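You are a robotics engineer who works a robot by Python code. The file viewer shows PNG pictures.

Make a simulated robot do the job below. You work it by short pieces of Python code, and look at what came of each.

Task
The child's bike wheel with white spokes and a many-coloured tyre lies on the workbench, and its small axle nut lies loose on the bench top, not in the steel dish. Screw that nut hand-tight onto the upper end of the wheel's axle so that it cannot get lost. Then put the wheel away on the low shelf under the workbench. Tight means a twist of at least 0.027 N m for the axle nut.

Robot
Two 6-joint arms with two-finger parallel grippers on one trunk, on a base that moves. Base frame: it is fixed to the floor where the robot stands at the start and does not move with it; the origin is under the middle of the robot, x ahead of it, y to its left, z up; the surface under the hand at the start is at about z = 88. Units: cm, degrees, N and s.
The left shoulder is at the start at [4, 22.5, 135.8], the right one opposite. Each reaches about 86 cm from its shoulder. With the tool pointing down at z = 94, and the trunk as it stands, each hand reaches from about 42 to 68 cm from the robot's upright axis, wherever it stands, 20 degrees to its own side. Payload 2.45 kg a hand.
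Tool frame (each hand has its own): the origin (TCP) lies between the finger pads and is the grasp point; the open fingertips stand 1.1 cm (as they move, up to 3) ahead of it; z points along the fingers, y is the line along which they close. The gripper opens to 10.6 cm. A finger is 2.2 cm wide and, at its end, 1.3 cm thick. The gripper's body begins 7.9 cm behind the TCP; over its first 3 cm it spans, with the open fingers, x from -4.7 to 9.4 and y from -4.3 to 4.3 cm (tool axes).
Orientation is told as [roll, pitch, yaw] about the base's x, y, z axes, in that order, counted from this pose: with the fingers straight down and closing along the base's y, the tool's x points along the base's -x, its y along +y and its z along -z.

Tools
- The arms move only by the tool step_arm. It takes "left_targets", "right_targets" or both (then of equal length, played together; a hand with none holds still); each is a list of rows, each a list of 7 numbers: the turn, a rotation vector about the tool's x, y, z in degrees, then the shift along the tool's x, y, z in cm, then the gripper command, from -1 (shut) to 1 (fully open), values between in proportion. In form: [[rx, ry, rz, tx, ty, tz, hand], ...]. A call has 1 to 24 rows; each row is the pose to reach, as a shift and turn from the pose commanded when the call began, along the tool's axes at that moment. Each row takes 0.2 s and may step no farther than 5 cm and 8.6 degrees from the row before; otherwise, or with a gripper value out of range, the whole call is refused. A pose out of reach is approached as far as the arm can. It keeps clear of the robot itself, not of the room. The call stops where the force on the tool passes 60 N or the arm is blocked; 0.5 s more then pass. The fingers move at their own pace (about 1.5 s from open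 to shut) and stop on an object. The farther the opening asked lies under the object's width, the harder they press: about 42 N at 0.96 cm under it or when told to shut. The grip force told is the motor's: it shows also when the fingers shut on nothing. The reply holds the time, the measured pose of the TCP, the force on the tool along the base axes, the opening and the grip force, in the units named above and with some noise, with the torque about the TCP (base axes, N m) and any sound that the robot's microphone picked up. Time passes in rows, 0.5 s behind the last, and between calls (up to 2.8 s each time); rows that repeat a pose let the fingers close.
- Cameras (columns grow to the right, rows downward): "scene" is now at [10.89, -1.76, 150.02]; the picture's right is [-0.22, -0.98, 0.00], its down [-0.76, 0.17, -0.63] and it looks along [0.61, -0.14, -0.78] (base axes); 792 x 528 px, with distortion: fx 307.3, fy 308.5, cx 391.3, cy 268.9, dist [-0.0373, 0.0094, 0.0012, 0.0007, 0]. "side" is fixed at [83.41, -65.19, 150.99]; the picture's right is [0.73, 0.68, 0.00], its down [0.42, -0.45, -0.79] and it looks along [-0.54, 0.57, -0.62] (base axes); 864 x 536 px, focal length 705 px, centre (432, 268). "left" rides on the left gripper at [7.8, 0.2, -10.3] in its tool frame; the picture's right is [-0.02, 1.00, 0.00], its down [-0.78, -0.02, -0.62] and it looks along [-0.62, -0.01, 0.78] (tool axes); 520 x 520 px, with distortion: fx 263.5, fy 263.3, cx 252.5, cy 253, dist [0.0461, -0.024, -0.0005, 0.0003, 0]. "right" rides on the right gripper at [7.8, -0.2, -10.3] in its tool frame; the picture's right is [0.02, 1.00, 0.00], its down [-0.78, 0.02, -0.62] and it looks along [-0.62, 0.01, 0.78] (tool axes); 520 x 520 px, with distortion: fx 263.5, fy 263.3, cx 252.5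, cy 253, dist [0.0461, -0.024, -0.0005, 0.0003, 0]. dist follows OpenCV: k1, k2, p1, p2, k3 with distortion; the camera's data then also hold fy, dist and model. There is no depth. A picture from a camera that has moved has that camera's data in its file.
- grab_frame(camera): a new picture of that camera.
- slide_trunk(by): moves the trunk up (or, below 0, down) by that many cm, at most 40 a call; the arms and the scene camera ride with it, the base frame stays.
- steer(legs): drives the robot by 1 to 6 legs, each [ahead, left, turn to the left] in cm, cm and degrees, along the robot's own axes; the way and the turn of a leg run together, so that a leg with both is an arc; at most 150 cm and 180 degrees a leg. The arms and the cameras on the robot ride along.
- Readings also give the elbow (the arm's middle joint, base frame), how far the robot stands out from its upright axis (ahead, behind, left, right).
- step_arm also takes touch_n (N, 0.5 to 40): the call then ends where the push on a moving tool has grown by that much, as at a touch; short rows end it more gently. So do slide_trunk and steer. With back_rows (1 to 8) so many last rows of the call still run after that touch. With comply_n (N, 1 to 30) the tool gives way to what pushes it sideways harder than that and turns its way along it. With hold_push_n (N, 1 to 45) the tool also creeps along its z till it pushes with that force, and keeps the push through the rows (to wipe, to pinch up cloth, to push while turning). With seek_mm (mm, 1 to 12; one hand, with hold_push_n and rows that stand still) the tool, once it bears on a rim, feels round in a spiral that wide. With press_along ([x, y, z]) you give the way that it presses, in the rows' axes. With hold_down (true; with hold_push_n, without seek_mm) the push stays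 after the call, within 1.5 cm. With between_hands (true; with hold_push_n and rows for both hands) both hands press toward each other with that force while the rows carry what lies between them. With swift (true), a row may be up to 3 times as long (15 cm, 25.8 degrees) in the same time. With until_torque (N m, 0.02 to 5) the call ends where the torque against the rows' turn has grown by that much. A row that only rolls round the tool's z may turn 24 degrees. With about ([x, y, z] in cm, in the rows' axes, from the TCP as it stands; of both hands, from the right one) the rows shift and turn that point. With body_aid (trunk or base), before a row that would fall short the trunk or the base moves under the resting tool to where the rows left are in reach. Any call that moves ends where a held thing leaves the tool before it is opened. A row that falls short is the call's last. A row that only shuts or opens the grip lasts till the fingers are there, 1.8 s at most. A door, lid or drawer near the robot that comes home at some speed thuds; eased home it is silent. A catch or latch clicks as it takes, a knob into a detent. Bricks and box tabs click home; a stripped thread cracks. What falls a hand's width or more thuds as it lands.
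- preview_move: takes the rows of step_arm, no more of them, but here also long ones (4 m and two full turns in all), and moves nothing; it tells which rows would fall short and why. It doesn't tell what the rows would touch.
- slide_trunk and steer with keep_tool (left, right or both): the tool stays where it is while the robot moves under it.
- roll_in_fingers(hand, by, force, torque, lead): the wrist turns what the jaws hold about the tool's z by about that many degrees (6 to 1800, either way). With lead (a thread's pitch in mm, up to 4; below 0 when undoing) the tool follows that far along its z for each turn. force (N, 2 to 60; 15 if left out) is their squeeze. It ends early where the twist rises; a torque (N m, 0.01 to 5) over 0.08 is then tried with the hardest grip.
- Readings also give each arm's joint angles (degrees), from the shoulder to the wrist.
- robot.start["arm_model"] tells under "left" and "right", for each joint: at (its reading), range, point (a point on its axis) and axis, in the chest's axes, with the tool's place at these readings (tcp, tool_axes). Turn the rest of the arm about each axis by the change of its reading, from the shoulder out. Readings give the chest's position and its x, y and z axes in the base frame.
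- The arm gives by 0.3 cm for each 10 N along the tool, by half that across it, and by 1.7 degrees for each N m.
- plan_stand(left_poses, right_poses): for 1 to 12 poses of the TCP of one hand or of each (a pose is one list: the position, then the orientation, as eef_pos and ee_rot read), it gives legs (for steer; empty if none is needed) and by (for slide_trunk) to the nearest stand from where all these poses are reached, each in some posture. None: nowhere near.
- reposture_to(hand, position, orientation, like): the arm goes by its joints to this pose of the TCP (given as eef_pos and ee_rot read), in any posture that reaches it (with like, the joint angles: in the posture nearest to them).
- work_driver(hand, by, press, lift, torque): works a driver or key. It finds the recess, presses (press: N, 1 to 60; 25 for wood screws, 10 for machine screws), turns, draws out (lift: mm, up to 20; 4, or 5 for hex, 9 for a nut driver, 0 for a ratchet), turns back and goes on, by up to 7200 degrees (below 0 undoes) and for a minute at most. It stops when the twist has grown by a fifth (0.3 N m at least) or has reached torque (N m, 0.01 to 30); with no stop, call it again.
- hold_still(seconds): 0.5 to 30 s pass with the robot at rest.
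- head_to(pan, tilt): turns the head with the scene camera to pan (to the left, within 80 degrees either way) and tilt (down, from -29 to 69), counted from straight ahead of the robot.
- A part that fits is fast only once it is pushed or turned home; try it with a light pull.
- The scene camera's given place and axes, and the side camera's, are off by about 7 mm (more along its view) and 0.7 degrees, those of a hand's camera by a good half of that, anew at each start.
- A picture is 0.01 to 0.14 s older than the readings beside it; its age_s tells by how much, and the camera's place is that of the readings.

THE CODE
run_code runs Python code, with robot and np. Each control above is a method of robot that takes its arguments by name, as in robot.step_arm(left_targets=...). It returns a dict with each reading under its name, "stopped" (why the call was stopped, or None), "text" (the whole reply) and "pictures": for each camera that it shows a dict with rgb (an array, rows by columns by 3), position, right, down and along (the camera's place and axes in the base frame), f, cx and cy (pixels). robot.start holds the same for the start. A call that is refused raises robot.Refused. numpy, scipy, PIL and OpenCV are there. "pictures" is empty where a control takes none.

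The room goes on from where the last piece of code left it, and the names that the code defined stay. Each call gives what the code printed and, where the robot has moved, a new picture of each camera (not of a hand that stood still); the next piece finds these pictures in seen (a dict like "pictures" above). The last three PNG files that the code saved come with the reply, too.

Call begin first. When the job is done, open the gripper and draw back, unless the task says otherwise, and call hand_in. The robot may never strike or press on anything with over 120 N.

Request:
begin()

```text
The code runs in /workdir/runs/start0.
time: 0.0
left_eef_pos: [51.19, 22.53, 115.88]
left_ee_rot: [0.0, -0.1, 0.0]
left_wrist_force: [-0.2, 0.2, 1.3]
left_ft_torque: [-0.01, -0.01, 0.01]
left_width: 10.61
left_finger_force: 0.1
left_joint angles: [139.2, 0.0, 0.0, 96.2, 0.0, -43.0, 0.0]
left_elbow: [27.79, 22.23, 158.17]
right_eef_pos: [36.55, -36.08, 118.95]
right_ee_rot: [0.0, 0.1, 0.0]
right_wrist_force: [0.0, 0.2, 0.0]
right_ft_torque: [0.0, -0.02, 0.0]
right_width: 10.6
right_finger_force: 0.1
right_joint angles: [168.6, 50.8, 0.0, 123.3, -61.7, -59.7, 29.6]
right_elbow: [11.11, -47.68, 155.43]
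trunk travel left (down, up): [-46.9, 3.6]
robot x, y, heading: [-0.29, -0.14, 0.1]
stands out: [55.9, 32.8, 38.9, 55.7]
chest position: [0.08, -0.06, 135.86]
chest axes: [[1.0, 0.0, 0.0001], [0.0, 1.0, 0.0], [-0.0001, 0.0, 1.0]]
head pan, tilt: [-12.6, 51.2]
at 0 s; pictures: scene, right, left, side
```

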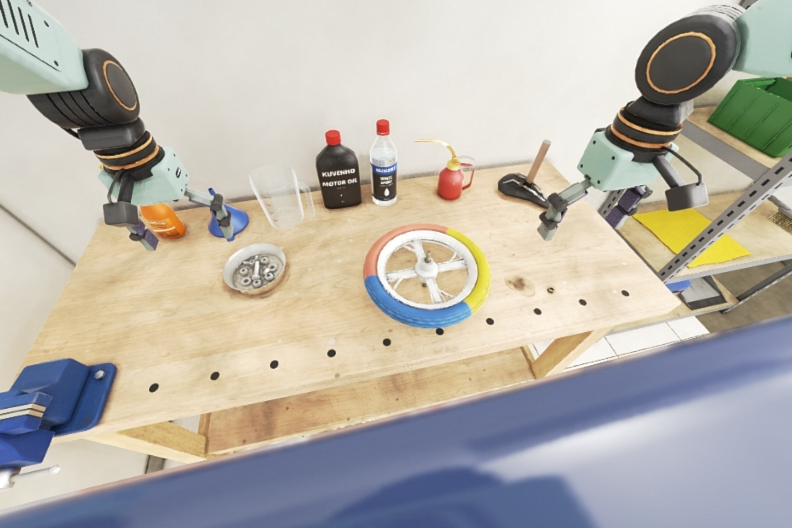

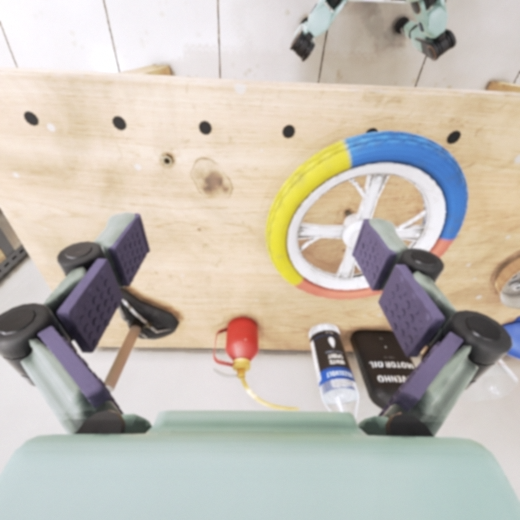

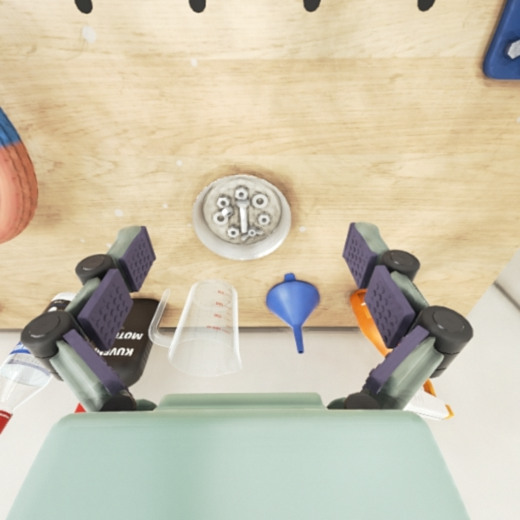

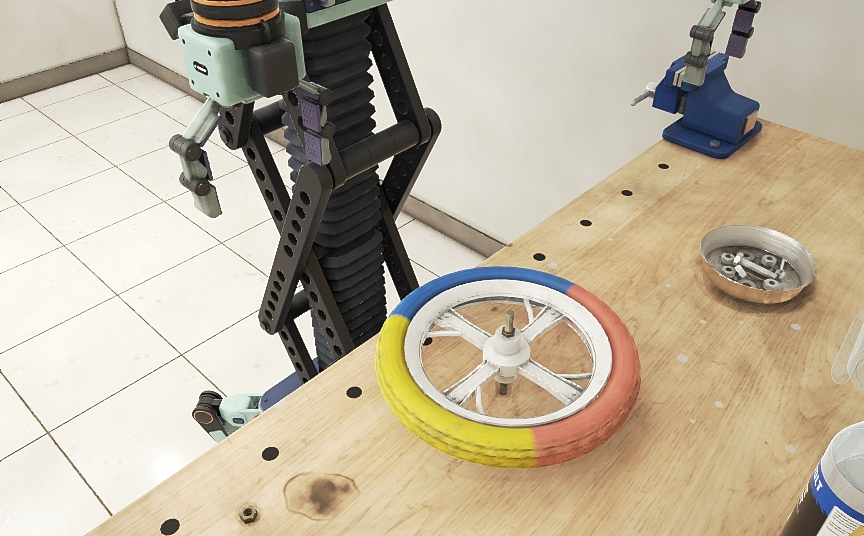

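```python
import numpy as np, cv2, json
from PIL import Image
from scipy.spatial.transform import Rotation as Rot
S=robot.start
print(S.keys())
for k,v in S['pictures'].items():
    print(k,{a:(b if a!='rgb' else b.shape) for a,b in v.items()})
print(json.dumps(S['arm_model'],default=lambda o:np.asarray(o).tolist()))
def crop(p,x0,y0,x1,y1,s,name):
    im=Image.fromarray(p['rgb'][y0:y1,x0:x1]).resize(((x1-x0)*s,(y1-y0)*s),Image.BICUBIC); im.save(name)
crop(S['pictures']['side'],360,240,660,490,4,'a.png')
crop(S['pictures']['scene'],350,200,580,350,5,'b.png')
crop(S['pictures']['side'],200,470,300,536,8,'c.png')
```

```text
dict_keys(['stopped', 'text', 'time', 'left_eef_pos', 'left_ee_rot', 'left_wrist_force', 'left_ft_torque', 'left_width', 'left_finger_force', 'left_joint angles', 'left_elbow', 'right_eef_pos', 'right_ee_rot', 'right_wrist_force', 'right_ft_torque', 'right_width', 'right_finger_force', 'right_joint angles', 'right_elbow', 'trunk travel left (down, up)', 'robot x, y, heading', 'stands out', 'chest position', 'chest axes', 'head pan, tilt', 'pictures', 'arm_model'])
scene {'position': array([ 10.89,  -1.76, 150.02]), 'right': array([-0.2176, -0.976 ,  0.    ]), 'down': array([-0.7604,  0.1695, -0.627 ]), 'along': array([ 0.612 , -0.1364, -0.779 ]), 'f': 307.3, 'cx': 391.3, 'cy': 268.9, 'fy': 308.5, 'dist': array([-0.0373,  0.0094,  0.0012,  0.0007,  0.    ]), 'model': 'radial', 'age_s': 0.025, 'rgb': (528, 792, 3)}
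right {'position': array([ 28.75, -36.44, 129.34]), 'right': array([-0.0231,  0.9998, -0.0012]), 'down': array([0.7834, 0.0189, 0.6212]), 'along': array([ 0.6211,  0.0134, -0.7837]), 'f': 263.5, 'cx': 252.5, 'cy': 253.0, 'fy': 263.3, 'dist': array([ 0.0461, -0.024 , -0.0005,  0.0003,  0.    ]), 'model': 'radial', 'age_s': 0.035, 'rgb': (520, 520, 3)}
left {'position': array([ 43.46,  22.79, 126.11]), 'right': array([ 2.110e-02,  9.998e-01, -4.000e-04]), 'down': array([ 0.7839, -0.0164,  0.6206]), 'along': array([ 0.6205, -0.0133, -0.7841]), 'f': 263.5, 'cx': 252.5, 'cy': 253.0, 'fy': 263.3, 'dist': array([ 0.0461, -0.024 , -0.0005,  0.0003,  0.    ]), 'model': 'radial', 'age_s': 0.017, 'rgb': (520, 520, 3)}
side {'position': array([ 83.41, -65.19, 150.99]), 'right': array([0.7313, 0.682 , 0.    ]), 'down': array([ 0.4225, -0.4531, -0.785 ]), 'along': array([-0.5354,  0.5741, -0.6195]), 'f': 705.1, 'cx': 432.0, 'cy': 268.0, 'age_s': 0.072, 'rgb': (536, 864, 3)}
{"left": {"at": [139.17, 0.0, 0.0, 96.19, 0.0, -42.98, 0.0], "range": [[-66.0, 170.0], [-23.0, 147.0], [0.0, 0.0], [2.0, 144.0], [-164.0, 164.0], [-115.0, 115.0], [-172.0, 172.0]], "point": [[4.02, 15.5, 0.0], [4.02, 22.5, 0.0], [10.4, 22.5, 7.38], [27.55, 22.5, 22.63], [36.61, 22.5, 17.31], [51.21, 22.5, 1.64], [51.21, 22.5, -3.86]], "axis": [[0.0, -1.0, 0.0], [-0.7565, 0.0, 0.654], [0.0, 0.0, 0.0], [0.0, 1.0, 0.0], [-0.6816, 0.0, 0.7317], [0.0, -1.0, -0.0001], [0.0001, -0.0001, 1.0]], "slides": [false, false, false, false, false, false, false], "tcp": [51.2, 22.5, -20.06], "tool_axes": [[-1.0, 0.0001, 0.0001], [0.0001, 1.0, 0.0001], [-0.0001, 0.0001, -1.0]]}, "right": {"at": [168.64, 50.84, 0.0, 123.34, -61.72, -59.69, 29.59], "range": [[-66.0, 170.0], [-23.0, 147.0], [0.0, 0.0], [2.0, 144.0], [-164.0, 164.0], [-115.0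, 115.0], [-172.0, 172.0]], "point": [[4.02, -15.5, 0.0], [4.02, -22.5, 0.0], [5.23, -30.07, 6.04], [11.0, -47.71, 19.53], [20.5, -45.36, 15.67], [36.57, -36.24, 4.86], [36.57, -36.24, -0.64]], "axis": [[0.0, -1.0, 0.0], [0.9804, 0.0, -0.1971], [0.0, 0.0, 0.0], [0.1528, 0.6314, 0.7602], [0.7507, 0.4262, -0.5049], [0.4936, -0.8697, -0.0001], [-0.0003, 0.0, -1.0]], "slides": [false, false, false, false, false, false, false], "tcp": [36.56, -36.24, -16.84], "tool_axes": [[-1.0, 0.0001, 0.0003], [0.0001, 1.0, 0.0], [-0.0003, 0.0, -1.0]]}}
at 0 s; pictures: a.png, b.png, c.png
```

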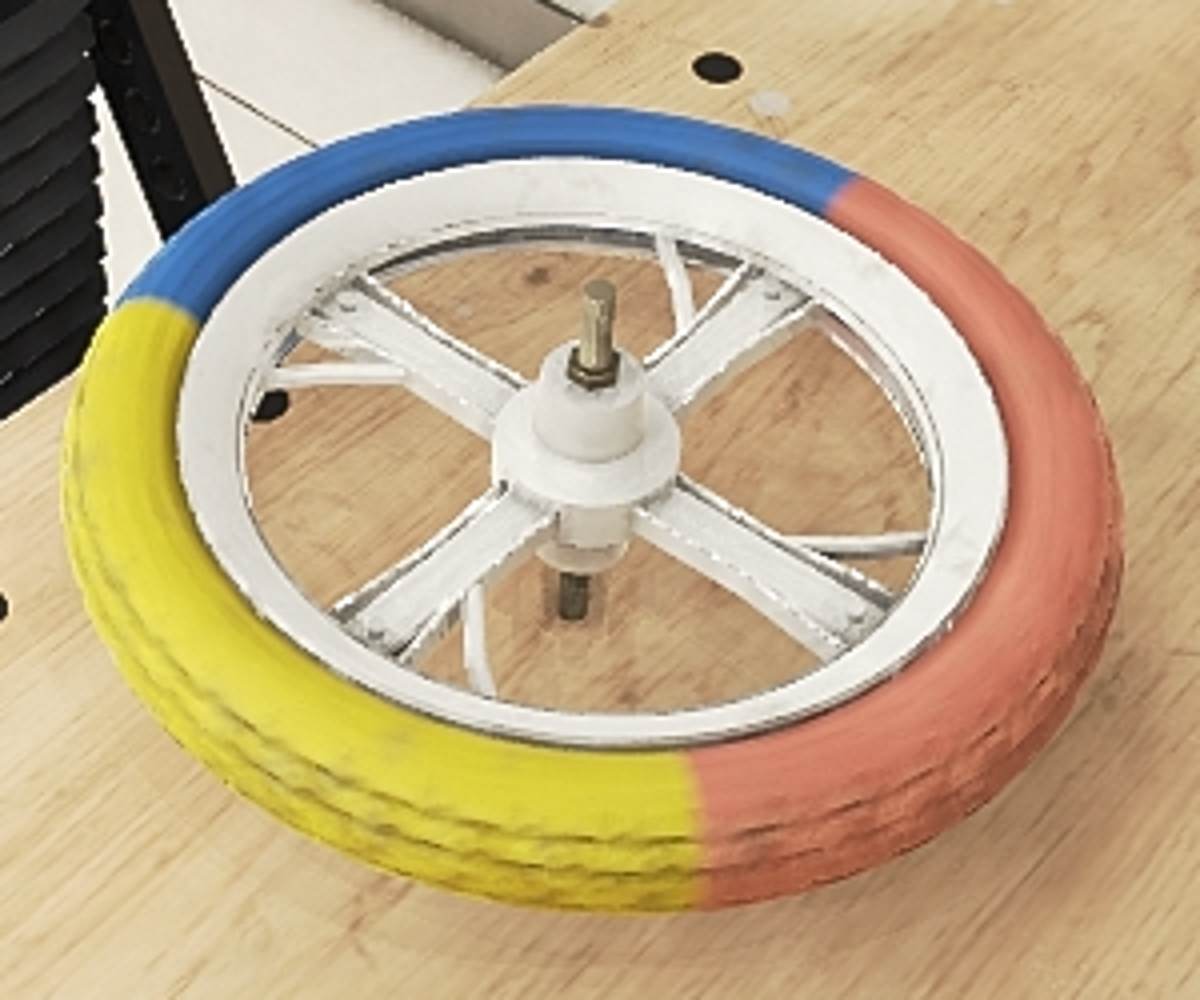

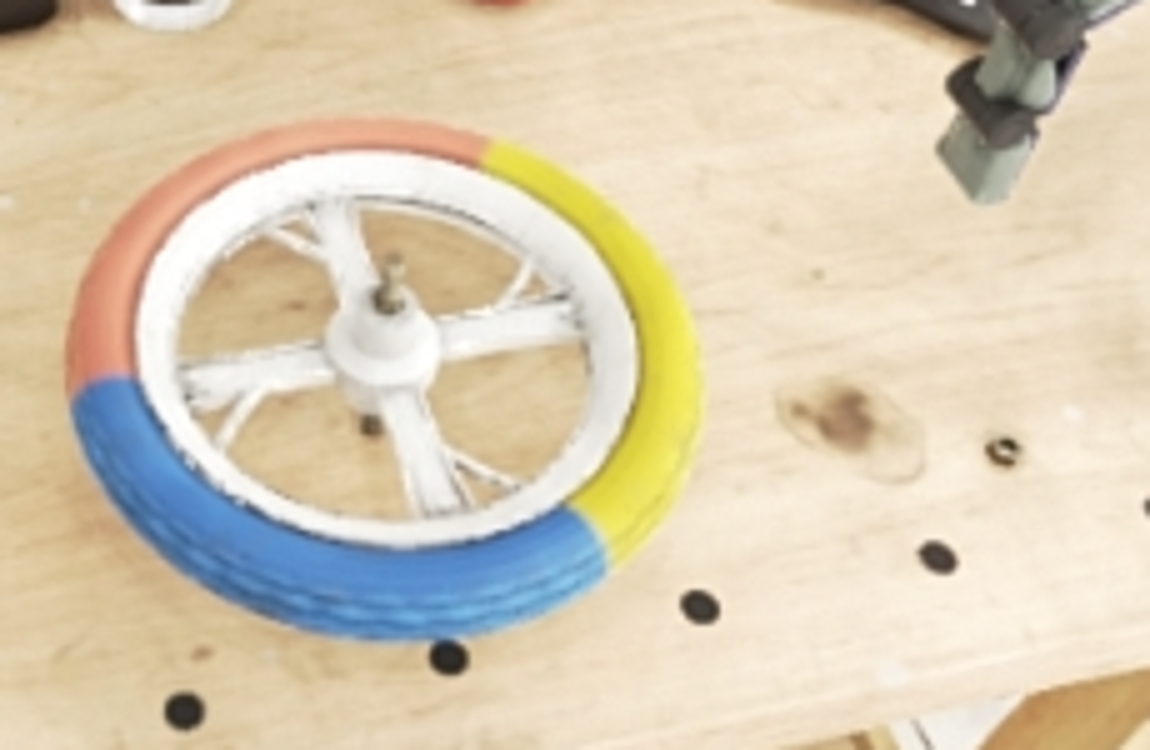

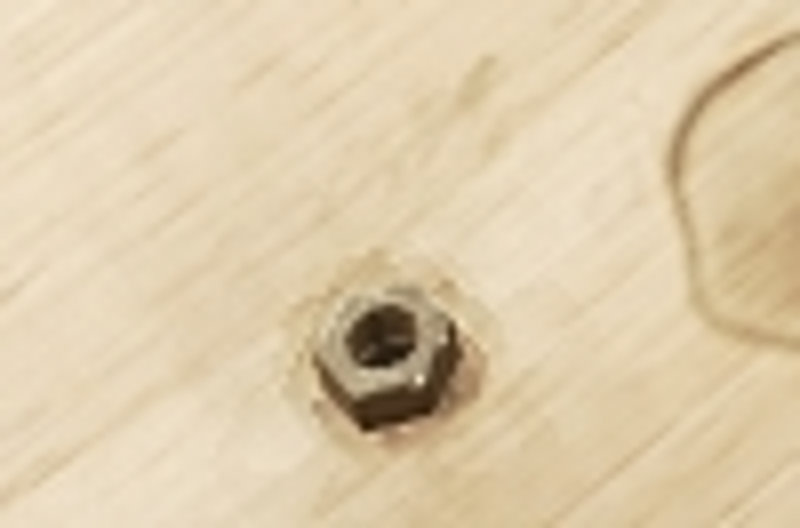

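```python
def Kd(p):
    K=np.array([[p['f'],0,p['cx']],[0,p.get('fy',p['f']),p['cy']],[0,0,1.]]); d=np.array(p.get('dist',np.zeros(5)),float); return K,d
def Rc(p):
    M=np.stack([p['right'],p['down'],p['along']],1).astype(float); U,_,V=np.linalg.svd(M); return U@V
def ray(p,u,v):
    K,d=Kd(p); x=cv2.undistortPoints(np.array([[[u,v]]],float),K,d)[0,0]
    r=Rc(p)@np.array([x[0],x[1],1.]); return np.array(p['position'],float),r/np.linalg.norm(r)
def proj(p,P):
    K,d=Kd(p); P=np.atleast_2d(P).astype(float); q=(P-p['position'])@Rc(p)
    return cv2.projectPoints(q,np.zeros(3),np.zeros(3),K,d)[0][:,0].squeeze()
def onz(p,u,v,z):
    o,r=ray(p,u,v); return o+r*(z-o[2])/r[2]
def tri(obs):
    A=np.zeros((3,3));b=np.zeros(3);L=[]
    for p,u,v in obs:
        o,r=ray(p,u,v); M=np.eye(3)-np.outer(r,r);A+=M;b+=M@o;L.append((M,o))
    X=np.linalg.solve(A,b); return X.round(2),[round(float(np.linalg.norm(M@(X-o))),2) for M,o in L]
P0=S['pictures']; sc,sd,rr,ll=P0['scene'],P0['side'],P0['right'],P0['left']
def A(x,y): return (sd,360+x/4-.5+.125,240+y/4-.5+.125)
def B(x,y): return (sc,350+x/5-.5,200+y/5-.5)
print('top',tri([A(598,290),B(394,261)]))
print('cone',tri([A(594,365),B(388,298)]))
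print('bot',tri([A(573,612),B(370,428)]))
print('nut',tri([(sd,247.4,511.4),B(1003,448),(rr,167,158.5)]))
print('hole',tri([(sd,270,453.5),B(700,606),(rr,288.5,131.5)]))
print('hole',tri([(sd,170,526.5),B(938,557),(rr,205.5,128)]))
print('seam y/r',tri([A(690,750),B(480,168)]))
print('seam b/y',tri([A(197,320),B(568,502)]))
print('seam b/r',tri([A(830,216),B(135,378)]))
for u,v in [(23,369),(683,304),(550,160),(105,215),(207,412),(521,347),(533,385),(208,456)]:
    print(u,v,onz(sc,u,v,88).round(1))
```

```text
top (array([ 51.72, -19.07, 101.47]), [0.18, 0.18])
cone (array([ 51.86, -19.1 ,  98.89]), [0.2, 0.2])
bot (array([ 51.92, -19.12,  89.13]), [0.19, 0.19])
nut (array([ 43.3 , -48.69,  89.52]), [0.01, 0.68, 0.69])
hole (array([ 38.84, -34.89,  85.7 ]), [7.07, 3.32, 4.15])
hole (array([ 39.17, -47.81,  84.77]), [6.88, 3.16, 4.2])
seam y/r (array([ 60.62, -26.52,  96.9 ]), [0.07, 0.07])
seam b/y (array([ 41.33, -23.74,  96.99]), [0.11, 0.11])
seam b/r (array([51.66, -7.57, 96.8 ]), [0.05, 0.05])
23 369 [50.3 69.5 88. ]
683 304 [ 33.6 -79.5  88. ]
550 160 [ 97.1 -81.   88. ]
105 215 [100.2  70.   88. ]
207 412 [33.2 29.4 88. ]
521 347 [ 32.4 -35.3  88. ]
533 385 [ 24.4 -33.9  88. ]
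208 456 [25.4 28.2 88. ]
at 0 s; pictures: none, as the robot has not moved
```

```python
r=robot.steer(legs=[[-55,0,0]])
print(r['text'])
r=robot.head_to(pan=0,tilt=42)
print(r['text'])
shelfpic=robot.grab_frame(camera='scene')
print(shelfpic.keys())
```

```text
time: 8.0
left_eef_pos: [-2.03, 22.4, 115.78]
left_ee_rot: [0.1, -0.2, 0.0]
left_wrist_force: [-0.5, -1.2, 0.5]
left_ft_torque: [0.01, -0.03, 0.01]
left_width: 10.61
left_finger_force: 0.0
left_joint angles: [139.2, 0.0, 0.0, 96.2, 0.0, -42.9, 0.0]
left_elbow: [-25.71, 22.54, 158.38]
right_eef_pos: [-16.77, -36.36, 118.95]
right_ee_rot: [0.1, 0.1, 0.0]
right_wrist_force: [-0.1, -1.0, 0.6]
right_ft_torque: [0.02, -0.02, -0.02]
right_width: 10.6
right_finger_force: 0.1
right_joint angles: [168.7, 50.9, 0.0, 123.4, -61.8, -59.7, 29.6]
right_elbow: [-42.02, -47.87, 155.38]
trunk travel left (down, up): [-47.0, 3.6]
robot x, y, heading: [-53.05, 0.07, -0.1]
stands out: [55.8, 33.0, 38.9, 55.9]
chest position: [-53.27, -0.22, 135.81]
chest axes: [[1.0, 0.0007, 0.001], [-0.0007, 1.0, 0.0013], [-0.001, -0.0013, 1.0]]
head pan, tilt: [-12.6, 51.2]
time: 9.2
left_eef_pos: [-2.0, 22.5, 115.67]
left_ee_rot: [0.0, -0.1, 0.0]
left_wrist_force: [0.6, 0.6, 0.4]
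left_ft_torque: [0.03, 0.0, -0.06]
left_width: 10.61
left_finger_force: 0.1
left_joint angles: [139.2, 0.0, 0.0, 96.2, 0.0, -42.9, 0.0]
left_elbow: [-25.71, 22.54, 158.38]
right_eef_pos: [-16.59, -36.27, 118.92]
right_ee_rot: [0.0, 0.1, 0.0]
right_wrist_force: [-0.4, 0.0, 0.3]
right_ft_torque: [0.03, 0.02, 0.03]
right_width: 10.6
right_finger_force: 0.1
right_joint angles: [168.7, 50.9, 0.0, 123.4, -61.8, -59.7, 29.6]
right_elbow: [-42.02, -47.87, 155.38]
trunk travel left (down, up): [-47.0, 3.6]
robot x, y, heading: [-53.07, 0.08, -0.1]
stands out: [55.9, 33.0, 38.9, 55.7]
chest position: [-53.13, -0.03, 135.78]
chest axes: [[1.0, 0.0007, -0.0005], [-0.0007, 1.0, 0.0001], [0.0005, -0.0001, 1.0]]
head pan, tilt: [0.1, 42.1]
dict_keys(['stopped', 'text', 'taken', 'pictures'])
at 9 s; pictures: scene, right, left, side
```

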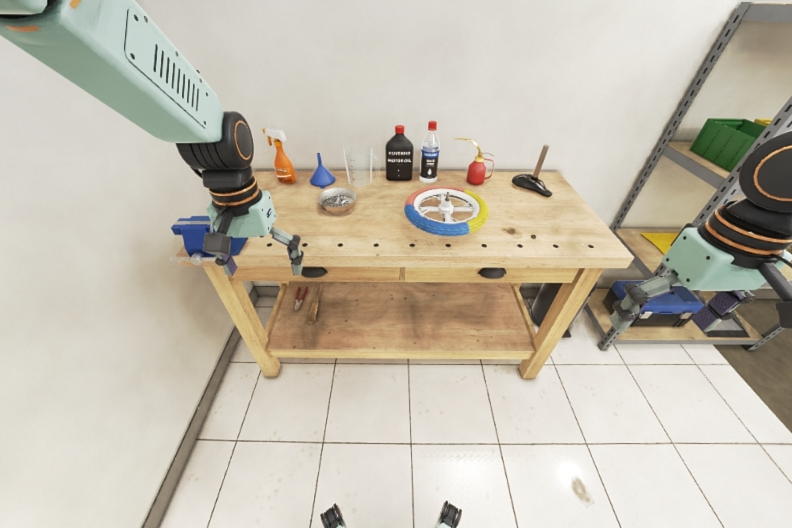

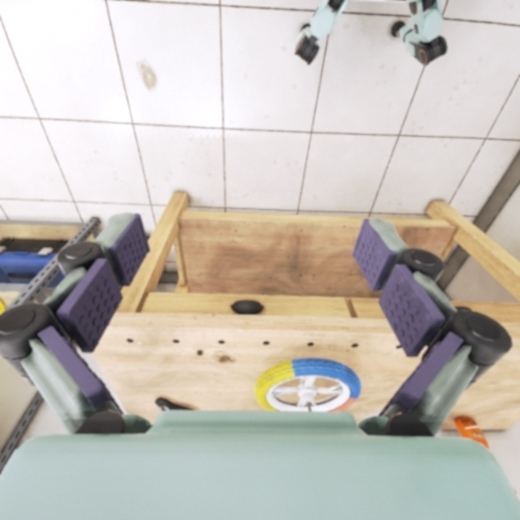

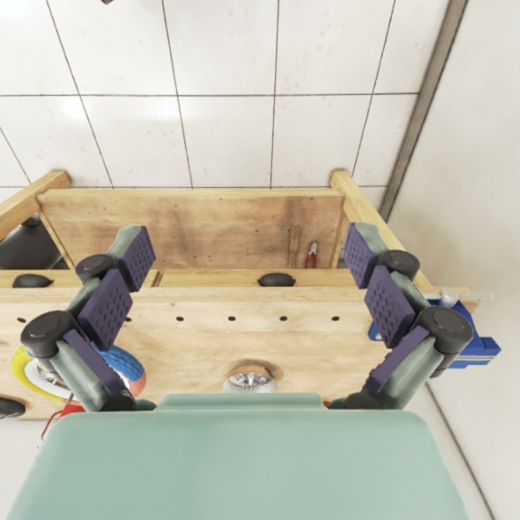

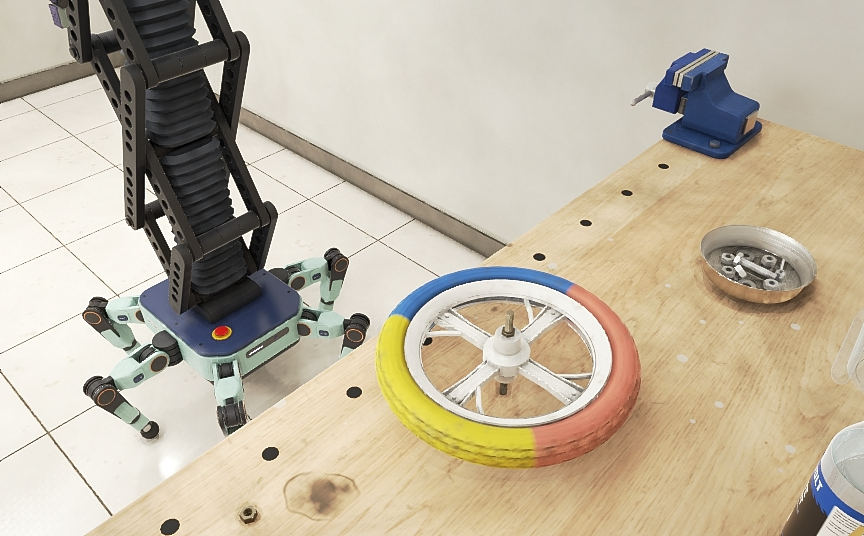

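```python
P1=dict(seen); s1,r1,l1=P1['scene'],P1['right'],P1['left']
crop(s1,200,230,620,400,3,'a.png')
crop(l1,20,150,400,310,3,'b.png')
crop(r1,130,170,480,340,3,'c.png')
for k in P1: print(k,P1[k]['position'])
```

```text
scene [-4.1180e+01 -1.0000e-02  1.5137e+02]
right [-24.3  -36.47 129.34]
left [ -9.7   22.78 126.12]
side [ 83.41 -65.19 150.99]
at 9 s; pictures: a.png, b.png, c.png
```

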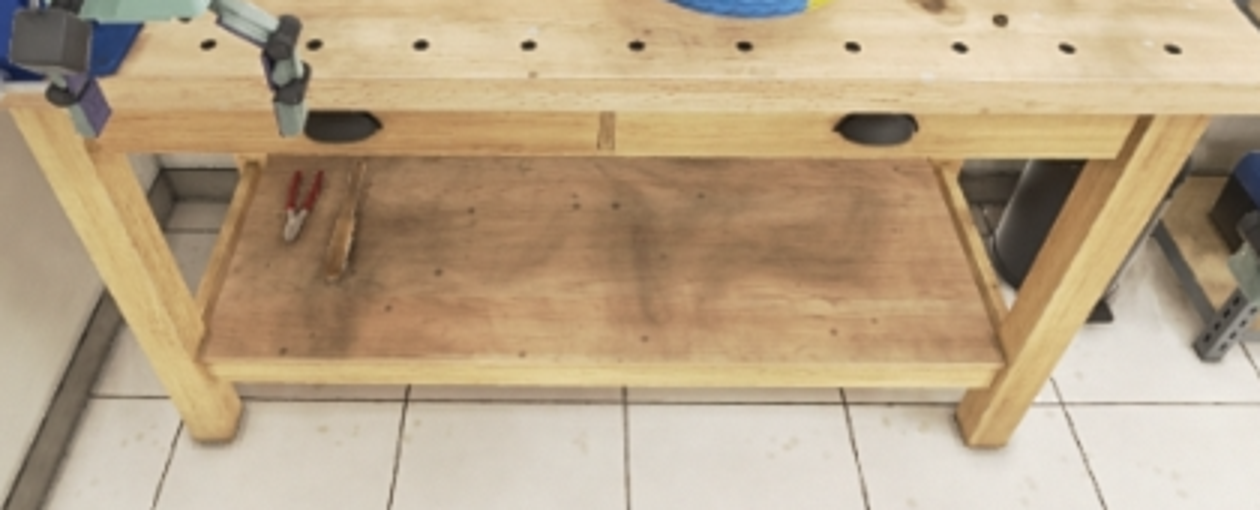

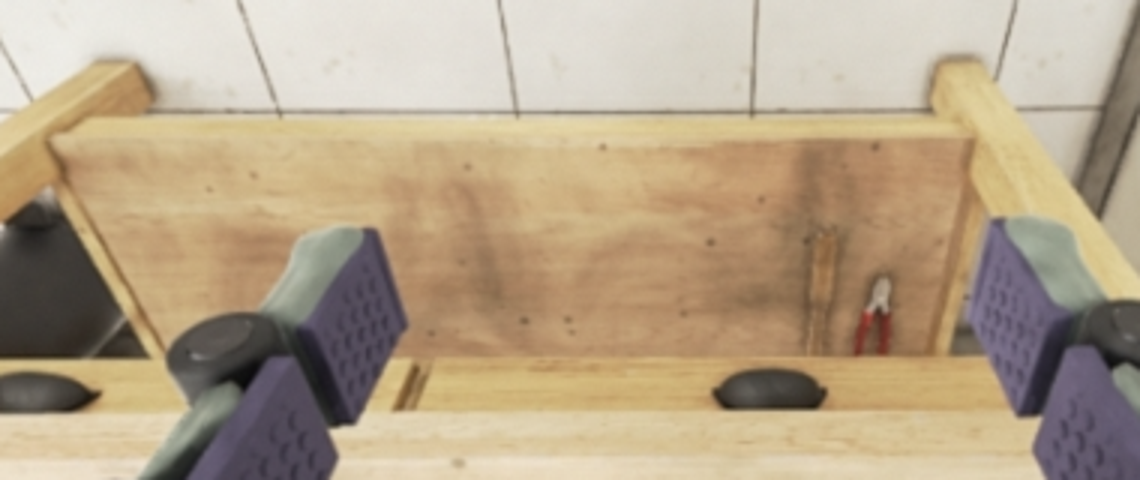

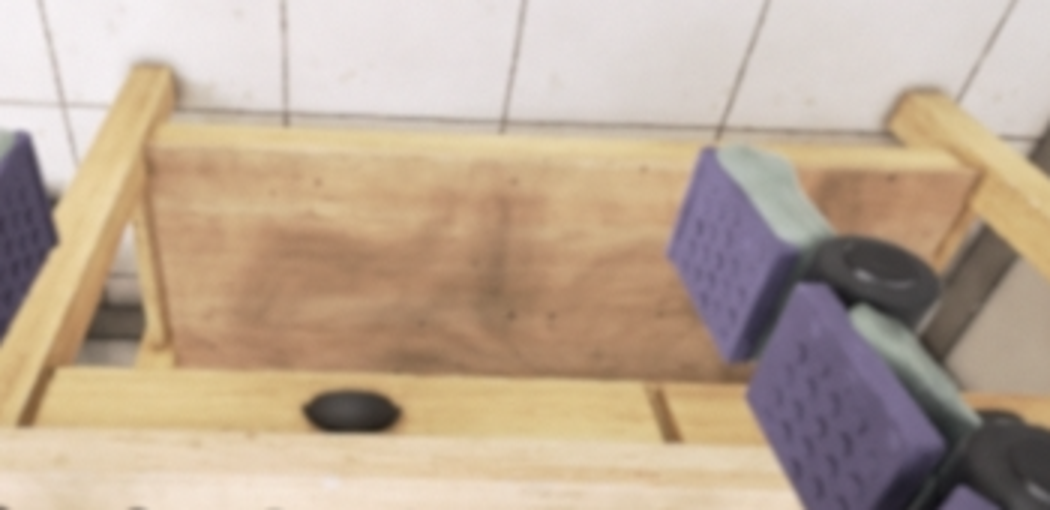

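```python
def a_(x,y): return (s1,200+x/3-.5,230+y/3-.5)
def b_(x,y): return (l1,20+x/3-.5,150+y/3-.5)
def c_(x,y): return (r1,130+x/3-.5,170+y/3-.5)
print(tri([a_(283,351),b_(875,147),c_(891,178)]))
print(tri([a_(522,354),b_(603,147),c_(643,170)]))
print(tri([a_(645,339),b_(467,167),c_(514,181)]))
print(tri([a_(834,332),b_(254,176),c_(318,183)]))
print(tri([a_(616,205),b_(524,321),c_(512,315)]))
print('corner R',tri([a_(1003,364),b_(52,138),c_(148,147)]))
print('corner L',tri([a_(198,361),b_(975,139),c_(980,172)]))
print('drawer gap low',tri([a_(606,148),b_(421,364),c_(655,388)]))
print('drawer R low corner',tri([a_(1115,158),c_(58,368)]))
print('legs',onz(*a_(212,443),0),onz(*a_(987,447),0))
print('brush tip',tri([a_(334,279),b_(826,229)]))
print('bench front', onz(*a_(600,79),88.5), onz(sc,400,375,88.5))
print('back', onz(*a_(940,160),22))
```

```text
(array([43.01, 46.86, 23.94]), [0.75, 0.69, 0.35])
(array([42.28,  8.21, 24.01]), [0.95, 0.8, 0.41])
(array([ 44.96, -11.63,  24.05]), [1.06, 0.71, 0.47])
(array([ 46.28, -42.75,  23.69]), [1.24, 0.83, 0.55])
(array([74.06, -8.  , 23.91]), [1.35, 0.97, 0.49])
corner R (array([ 40.32, -68.84,  23.3 ]), [1.25, 1.0, 0.53])
corner L (array([42.65, 61.24, 22.22]), [0.39, 0.39, 0.26])
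drawer gap low (array([40.22, -4.04, 71.51]), [1.02, 0.69, 0.37])
drawer R low corner (array([ 44.28, -70.93,  66.44]), [0.55, 0.55])
legs [40.47205236 64.70887325  0.        ] [ 39.91857725 -72.69889815   0.        ]
brush tip (array([48.84, 38.47, 35.43]), [0.46, 0.46])
bench front [34.52777638 -2.50896547 88.5       ] [32.12228181 -8.28643571 88.5       ]
back [ 89.55768209 -72.7741483   22.        ]
at 9 s; pictures: none, as the robot has not moved
```

```python
from scipy.optimize import least_squares
AM=S['arm_model']; R00=np.diag([-1.,1,-1])
def rpy2R(a): return Rot.from_euler('xyz',a,degrees=True).as_matrix()@R00
def R2rpy(R): return Rot.from_matrix(R@R00).as_euler('xyz',degrees=True)
def fk(h,q,pts=False):
    m=AM[h]; R=np.eye(3); t=np.zeros(3); P=[]
    for i in range(7):
        a=np.array(m['axis'][i],float); p=np.array(m['point'][i],float)
        P.append(R@p+t)
        if np.linalg.norm(a)<.5: continue
        Ri=Rot.from_rotvec(a/np.linalg.norm(a)*np.radians(q[i]-m['at'][i])).as_matrix()
        t=R@(p-Ri@p)+t; R=R@Ri
    T=R@np.array(m['tcp'])+t; RR=R@np.array(m['tool_axes']).T
    return (T,RR,np.array(P)) if pts else (T,RR)
idx=[0,1,3,4,5,6]
def ik(h,p,R,chest,head=0,q0=None,n=12):
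    Rz=Rot.from_euler('z',head,degrees=True).as_matrix()
    pl=Rz.T@(np.array(p)-chest); Rl=Rz.T@R; rg=np.array(AM[h]['range'])[idx]
    def full(x): q=np.zeros(7); q[idx]=x; return q
    def f(x):
        T,RR=fk(h,full(x)); return np.r_[T-pl,20*Rot.from_matrix(RR.T@Rl).as_rotvec()]
    rng=np.random.default_rng(0); out=[]
    starts=[np.clip(np.array(q0)[idx],rg[:,0]+.1,rg[:,1]-.1)] if q0 is not None else [rng.uniform(rg[:,0],rg[:,1]) for _ in range(n)]
    for x0 in starts:
        s=least_squares(f,x0,bounds=(rg[:,0],rg[:,1]),max_nfev=60)
        if (s.cost<1e-2 or q0 is not None) and not any(np.abs(full(s.x)-o[0]).max()<2 for o in out): out.append((full(s.x).round(1),round(s.cost,3)))
    return out
def sideR(az,pitch=0,up=1):
    z=np.array([np.cos(np.radians(az))*np.cos(np.radians(pitch)),np.sin(np.radians(az))*np.cos(np.radians(pitch)),-np.sin(np.radians(pitch))])
    y=np.array([0,0,1.])*up; y=y-z*(y@z); y/=np.linalg.norm(y); return np.stack([np.cross(y,z),y,z],1)
C=np.array([51.8,-19.1,95.2])
for ry in (-4,-8):
  ch=np.array([0,ry,135.8])
  print('ry',ry,'right axle',ik('right',[51.8,-19.1,103],R00,ch))
  for az in (-45,-60):
    for up in (1,-1):
      R=sideR(az,0,up); print(az,up,ik('left',C-R[:,2]*13,R,ch))
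for up in (1,-1):
  for rx in (-15,-8):
    print('shelf',up,rx,ik('left',[47,10,35],sideR(0,20,up),np.array([rx,-12,90])))
```

```text
ry -4 right axle [(array([ 1.216e+02, -1.200e+01,  0.000e+00,  8.970e+01,  1.190e+01,
       -3.190e+01,  1.000e-01]), np.float64(0.0))]
-45 1 [(array([  77.5,  -22.5,    0. ,   92.6,  -23.3,  101.2, -100. ]), np.float64(0.0)), (array([  77.5,  -22.5,    0. ,   92.6,  156.7, -101.2,   80. ]), np.float64(0.0))]
-45 -1 [(array([ 77.5, -22.5,   0. ,  92.6, -23.4, 101.2,  80.1]), np.float64(0.0)), (array([  77.5,  -22.5,    0. ,   92.6,  156.6, -101.2, -100. ]), np.float64(0.0))]
-60 1 [(array([ 79.1, -11.4,   0. ,  84.9, -48.8,  92.1, -95.6]), np.float64(0.0)), (array([ 79.1, -11.4,   0. ,  84.9, 131.2, -92.1,  84.4]), np.float64(0.0))]
-60 -1 [(array([ 79.1, -11.3,   0. ,  84.8, -48.8,  92. ,  84.4]), np.float64(0.0)), (array([ 79.1, -11.4,   0. ,  84.8, 131.2, -92. , -95.6]), np.float64(0.0))]
ry -8 right axle [(array([121.3, -18. ,   0. ,  87.5,  16.9, -33.7,   1.4]), np.float64(0.0))]
-45 1 [(array([  77.6,  -16.1,    0. ,   95. ,  -30.1,  103.1, -101.4]), np.float64(0.0)), (array([  77.6,  -16.1,    0. ,   95. ,  149.9, -103.2,   78.6]), np.float64(0.0))]
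-45 -1 [(array([ 77.6, -16.1,   0. ,  95. , -30.1, 103.1,  78.6]), np.float64(0.0)), (array([  77.6,  -16.1,    0. ,   95. ,  149.9, -103.1, -101.4]), np.float64(0.0))]
-60 1 [(array([ 79.3,  -5.4,   0. ,  86.1, -54.8,  93.1, -96.2]), np.float64(0.0)), (array([ 79.3,  -5.4,   0. ,  86.1, 125.2, -93.1,  83.8]), np.float64(0.0))]
-60 -1 [(array([ 79.3,  -5.4,   0. ,  86.1, -54.8,  93.1,  83.9]), np.float64(0.0)), (array([ 79.3,  -5.4,   0. ,  86.1, 125.2, -93.1, -96.1]), np.float64(0.0))]
shelf 1 -15 [(array([ 62.7,  -0.5,   0. ,  49.5,   0.6,  56.8, -90.4]), np.float64(0.0))]
shelf 1 -8 [(array([ 65.9,  -0.6,   0. ,  67.4,   0.6,  71.6, -90.2]), np.float64(0.0))]
shelf -1 -15 [(array([62.6, -0.5,  0. , 49.5,  0.6, 56.8, 89.6]), np.float64(0.0))]
shelf -1 -8 [(array([65.9, -0.6,  0. , 67.4,  0.6, 71.6, 89.8]), np.float64(0.0))]
at 9 s; pictures: none, as the robot has not moved
```

```python
np.set_printoptions(suppress=True,precision=3)
last=None
def pose(h,r=None):
    r=r or last; return np.array(r[h+'_eef_pos'],float),rpy2R(r[h+'_ee_rot'])
def show(r,hs=('left','right')):
    print('t',r['time'],'stopped:',r['stopped'])
    for h in hs: print(' ',h,r[h+'_eef_pos'],r[h+'_ee_rot'],'F',r[h+'_wrist_force'],'T',r[h+'_ft_torque'],'w',r[h+'_width'],'ff',r[h+'_finger_force'],'q',r[h+'_joint angles'])
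    for l in r['text'].split('\n'):
        if not l.startswith(('left_','right_','time','trunk','robot x','stands','chest','head')): print('  >',l)
GR={'left':1.,'right':1.}
def g_of(w): return float(np.clip(w/10.6*2-1,-1,1))
def rows_to(p0,R0,p1,R1,g,step=3.,ang=6.,nmin=1):
    rv=Rot.from_matrix(R0.T@R1).as_rotvec(degrees=True); d=R0.T@(p1-p0)
    n=int(max(nmin,np.ceil(np.linalg.norm(d)/step),np.ceil(np.linalg.norm(rv)/ang)))
    return [list(rv*k/n)+list(d*k/n)+[g] for k in range(1,n+1)]
def step(h,rows,**kw):
    global last
    last=robot.step_arm(**{h+'_targets':[[float(x) for x in r] for r in rows]},**kw); GR[h]=rows[-1][6]; return last
def goto(h,p,R=None,g=None,st=3.,ang=6.,hold=0,**kw):
    g=GR[h] if g is None else g
    for it in range(6):
        p0,R0=pose(h); R1=R0 if R is None else R
        rows=rows_to(p0,R0,np.array(p,float),R1,g,st,ang)
        done=len(rows)+hold<=24
        r=step(h,rows+[rows[-1]]*hold if done else rows[:24],**kw)
        if r['stopped'] or done: break
    return r
def rel(h,d=(0,0,0),rv=(0,0,0),g=None,st=3.,ang=6.,hold=0,nmin=1,**kw):
    # d, rv in base axes, relative to the commanded pose
    g=GR[h] if g is None else g
    p0,R0=pose(h); R1=Rot.from_rotvec(rv,degrees=True).as_matrix()@R0
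    rows=rows_to(p0,R0,p0+np.array(d,float),R1,g,st,ang,nmin)
    return step(h,rows+[rows[-1]]*hold,**kw)
def still(s=0.6):
    global last
    last=robot.hold_still(seconds=s); return last
def snap(c): return robot.grab_frame(camera=c)['pictures'][c]
last=robot.steer(legs=[[53,-6,0]]); print(last['text'])
last=robot.head_to(pan=-15,tilt=50); print(last['robot x, y, heading'])
```

```text
time: 17.4
left_eef_pos: [51.83, 15.94, 115.85]
left_ee_rot: [0.1, 0.1, -0.4]
left_wrist_force: [-0.7, -0.2, 0.3]
left_ft_torque: [0.04, 0.01, 0.02]
left_width: 10.61
left_finger_force: 0.0
left_joint angles: [139.2, 0.0, 0.0, 96.3, 0.0, -43.0, 0.0]
left_elbow: [28.11, 16.26, 158.5]
right_eef_pos: [36.89, -42.67, 118.85]
right_ee_rot: [0.1, 0.1, -0.4]
right_wrist_force: [0.2, 0.5, 0.2]
right_ft_torque: [-0.02, 0.01, 0.03]
right_width: 10.6
right_finger_force: 0.1
right_joint angles: [168.5, 50.7, 0.0, 123.4, -61.7, -59.5, 29.6]
right_elbow: [11.43, -53.82, 155.48]
trunk travel left (down, up): [-46.9, 3.6]
robot x, y, heading: [0.38, -6.18, -0.5]
stands out: [55.9, 34.2, 38.9, 55.8]
chest position: [0.54, -6.24, 135.74]
chest axes: [[1.0, -0.0064, -0.0003], [0.0064, 1.0, 0.0008], [0.0003, -0.0008, 1.0]]
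head pan, tilt: [0.0, 42.1]
[0.4, -6.17, -0.5]
at 19 s; pictures: scene, right, left, side
```

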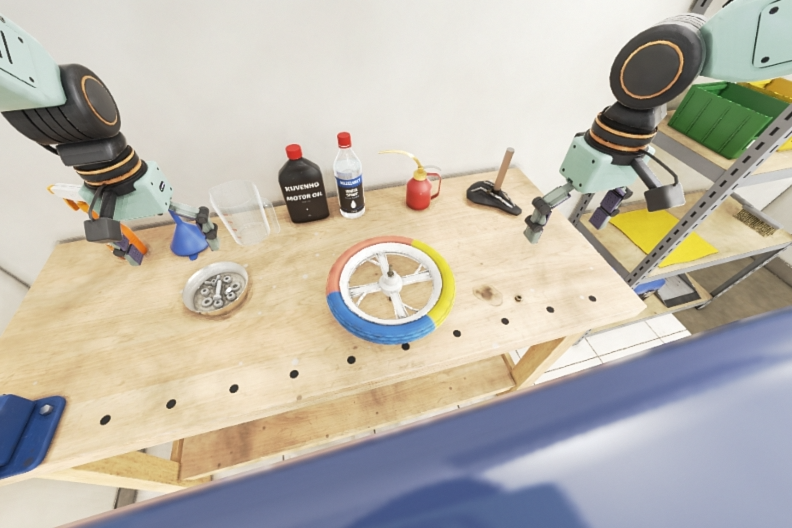

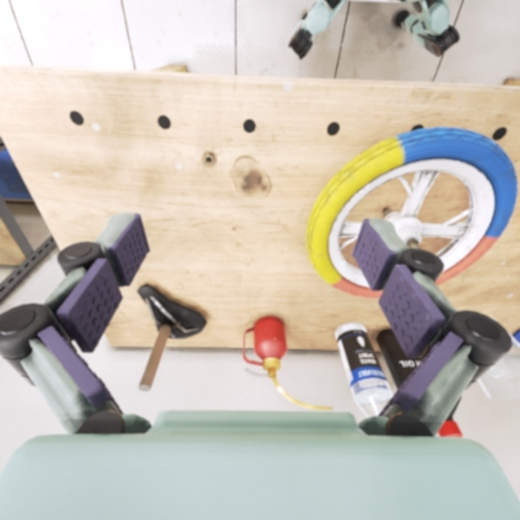

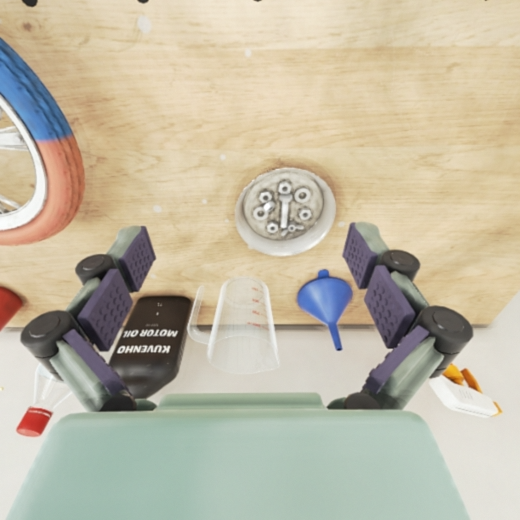

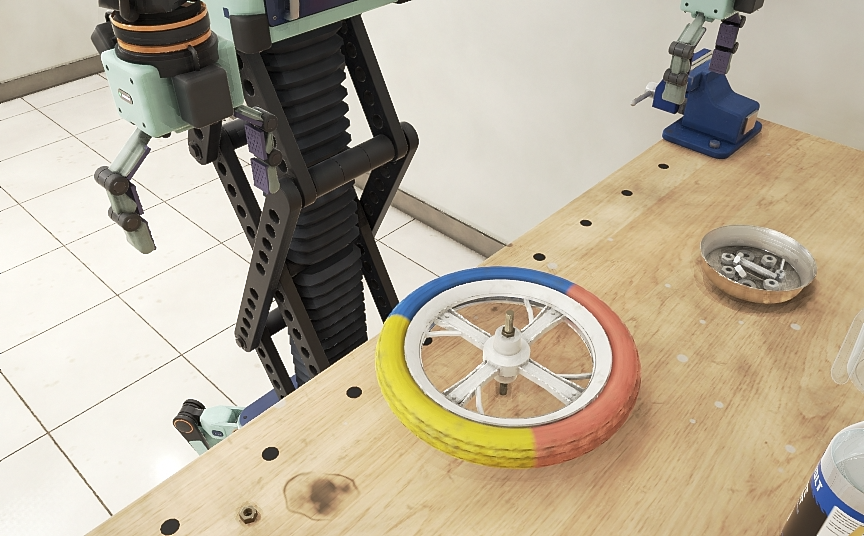

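```python
views=[]
def view(h,store):
    r=still(0.6); p=snap(h); p['tcp'],p['R']=pose(h,r); store.append(p); return p
N0=np.array([43.3,-48.7,89.0])
r=goto('right',[43.3,-48.7,100],rpy2R([0,0,0])); show(r,['right']); view('right',views)
for yaw,z in [(0,93.5),(60,93.5),(120,93.5),(-60,93.5),(-100,93.5)]:
    if yaw==-60: goto('right',[43.3,-48.7,z],rpy2R([0,0,30]),ang=8)
    r=goto('right',[43.3,-48.7,z],rpy2R([0,0,yaw]),ang=8); show(r,['right']); view('right',views)
    if r['stopped']: break
def mosaic(ims,nc,name):
    h,w=ims[0].shape[:2]; nr=(len(ims)+nc-1)//nc; M=np.zeros((nr*h,nc*w,3),np.uint8)
    for i,m in enumerate(ims): M[i//nc*h:(i//nc+1)*h,i%nc*w:(i%nc+1)*w]=m
    Image.fromarray(M).save(name)
mosaic([v['rgb'] for v in views],3,'a.png')
```

```text
t 20.6 stopped: None
  right [43.17, -48.97, 100.2] [-0.1, -0.1, 0.1] F [-0.5, 0.1, 0.1] T [0.0, 0.03, 0.0] w 10.6 ff 0.0 q [127.2, 41.8, 0.0, 99.8, -52.7, -30.4, 12.5]
  > right joints allow a turn about the tool's z of: [160.0, -180.0]
t 22.4 stopped: None
  right [43.46, -48.69, 93.6] [-0.2, 0.0, 0.1] F [0.3, -0.7, -0.5] T [0.0, 0.0, -0.01] w 10.6 ff 0.0 q [113.7, 35.6, 0.0, 92.7, -39.7, -21.6, 3.9]
  > right joints allow a turn about the tool's z of: [170.0, -170.0]
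t 25.2 stopped: None
  right [43.18, -48.58, 93.55] [0.0, -0.4, 59.7] F [-0.4, 0.4, -0.5] T [-0.01, 0.01, -0.02] w 10.6 ff 0.0 q [113.9, 36.3, 0.0, 93.4, -40.4, -21.1, -55.5]
  > right joints allow a turn about the tool's z of: [230.0, -110.0]
t 27.9 stopped: None
  right [43.38, -48.86, 93.42] [0.2, -0.1, 120.1] F [0.1, -0.6, 0.4] T [-0.02, 0.02, -0.03] w 10.6 ff 0.1 q [113.5, 35.7, 0.0, 92.8, -40.0, -21.5, -115.8]
  > right joints allow a turn about the tool's z of: [290.0, -50.0]
t 34.3 stopped: None
  right [43.14, -48.62, 93.41] [0.1, -0.2, -59.9] F [-0.5, 1.1, 0.2] T [0.0, 0.0, 0.03] w 10.6 ff 0.1 q [113.9, 36.1, 0.0, 93.6, -41.7, -21.0, 65.6]
  > right joints allow a turn about the tool's z of: [100.0, -240.0]
t 36.7 stopped: None
  right [43.39, -48.81, 93.48] [0.2, 0.4, -100.3] F [0.8, 0.8, 0.6] T [-0.01, 0.07, 0.02] w 10.6 ff 0.0 q [113.9, 36.2, 0.0, 93.1, -39.8, -21.3, 104.0]
  > right joints allow a turn about the tool's z of: [70.0, -270.0]
at 37 s; pictures: scene, right, side, a.png
```

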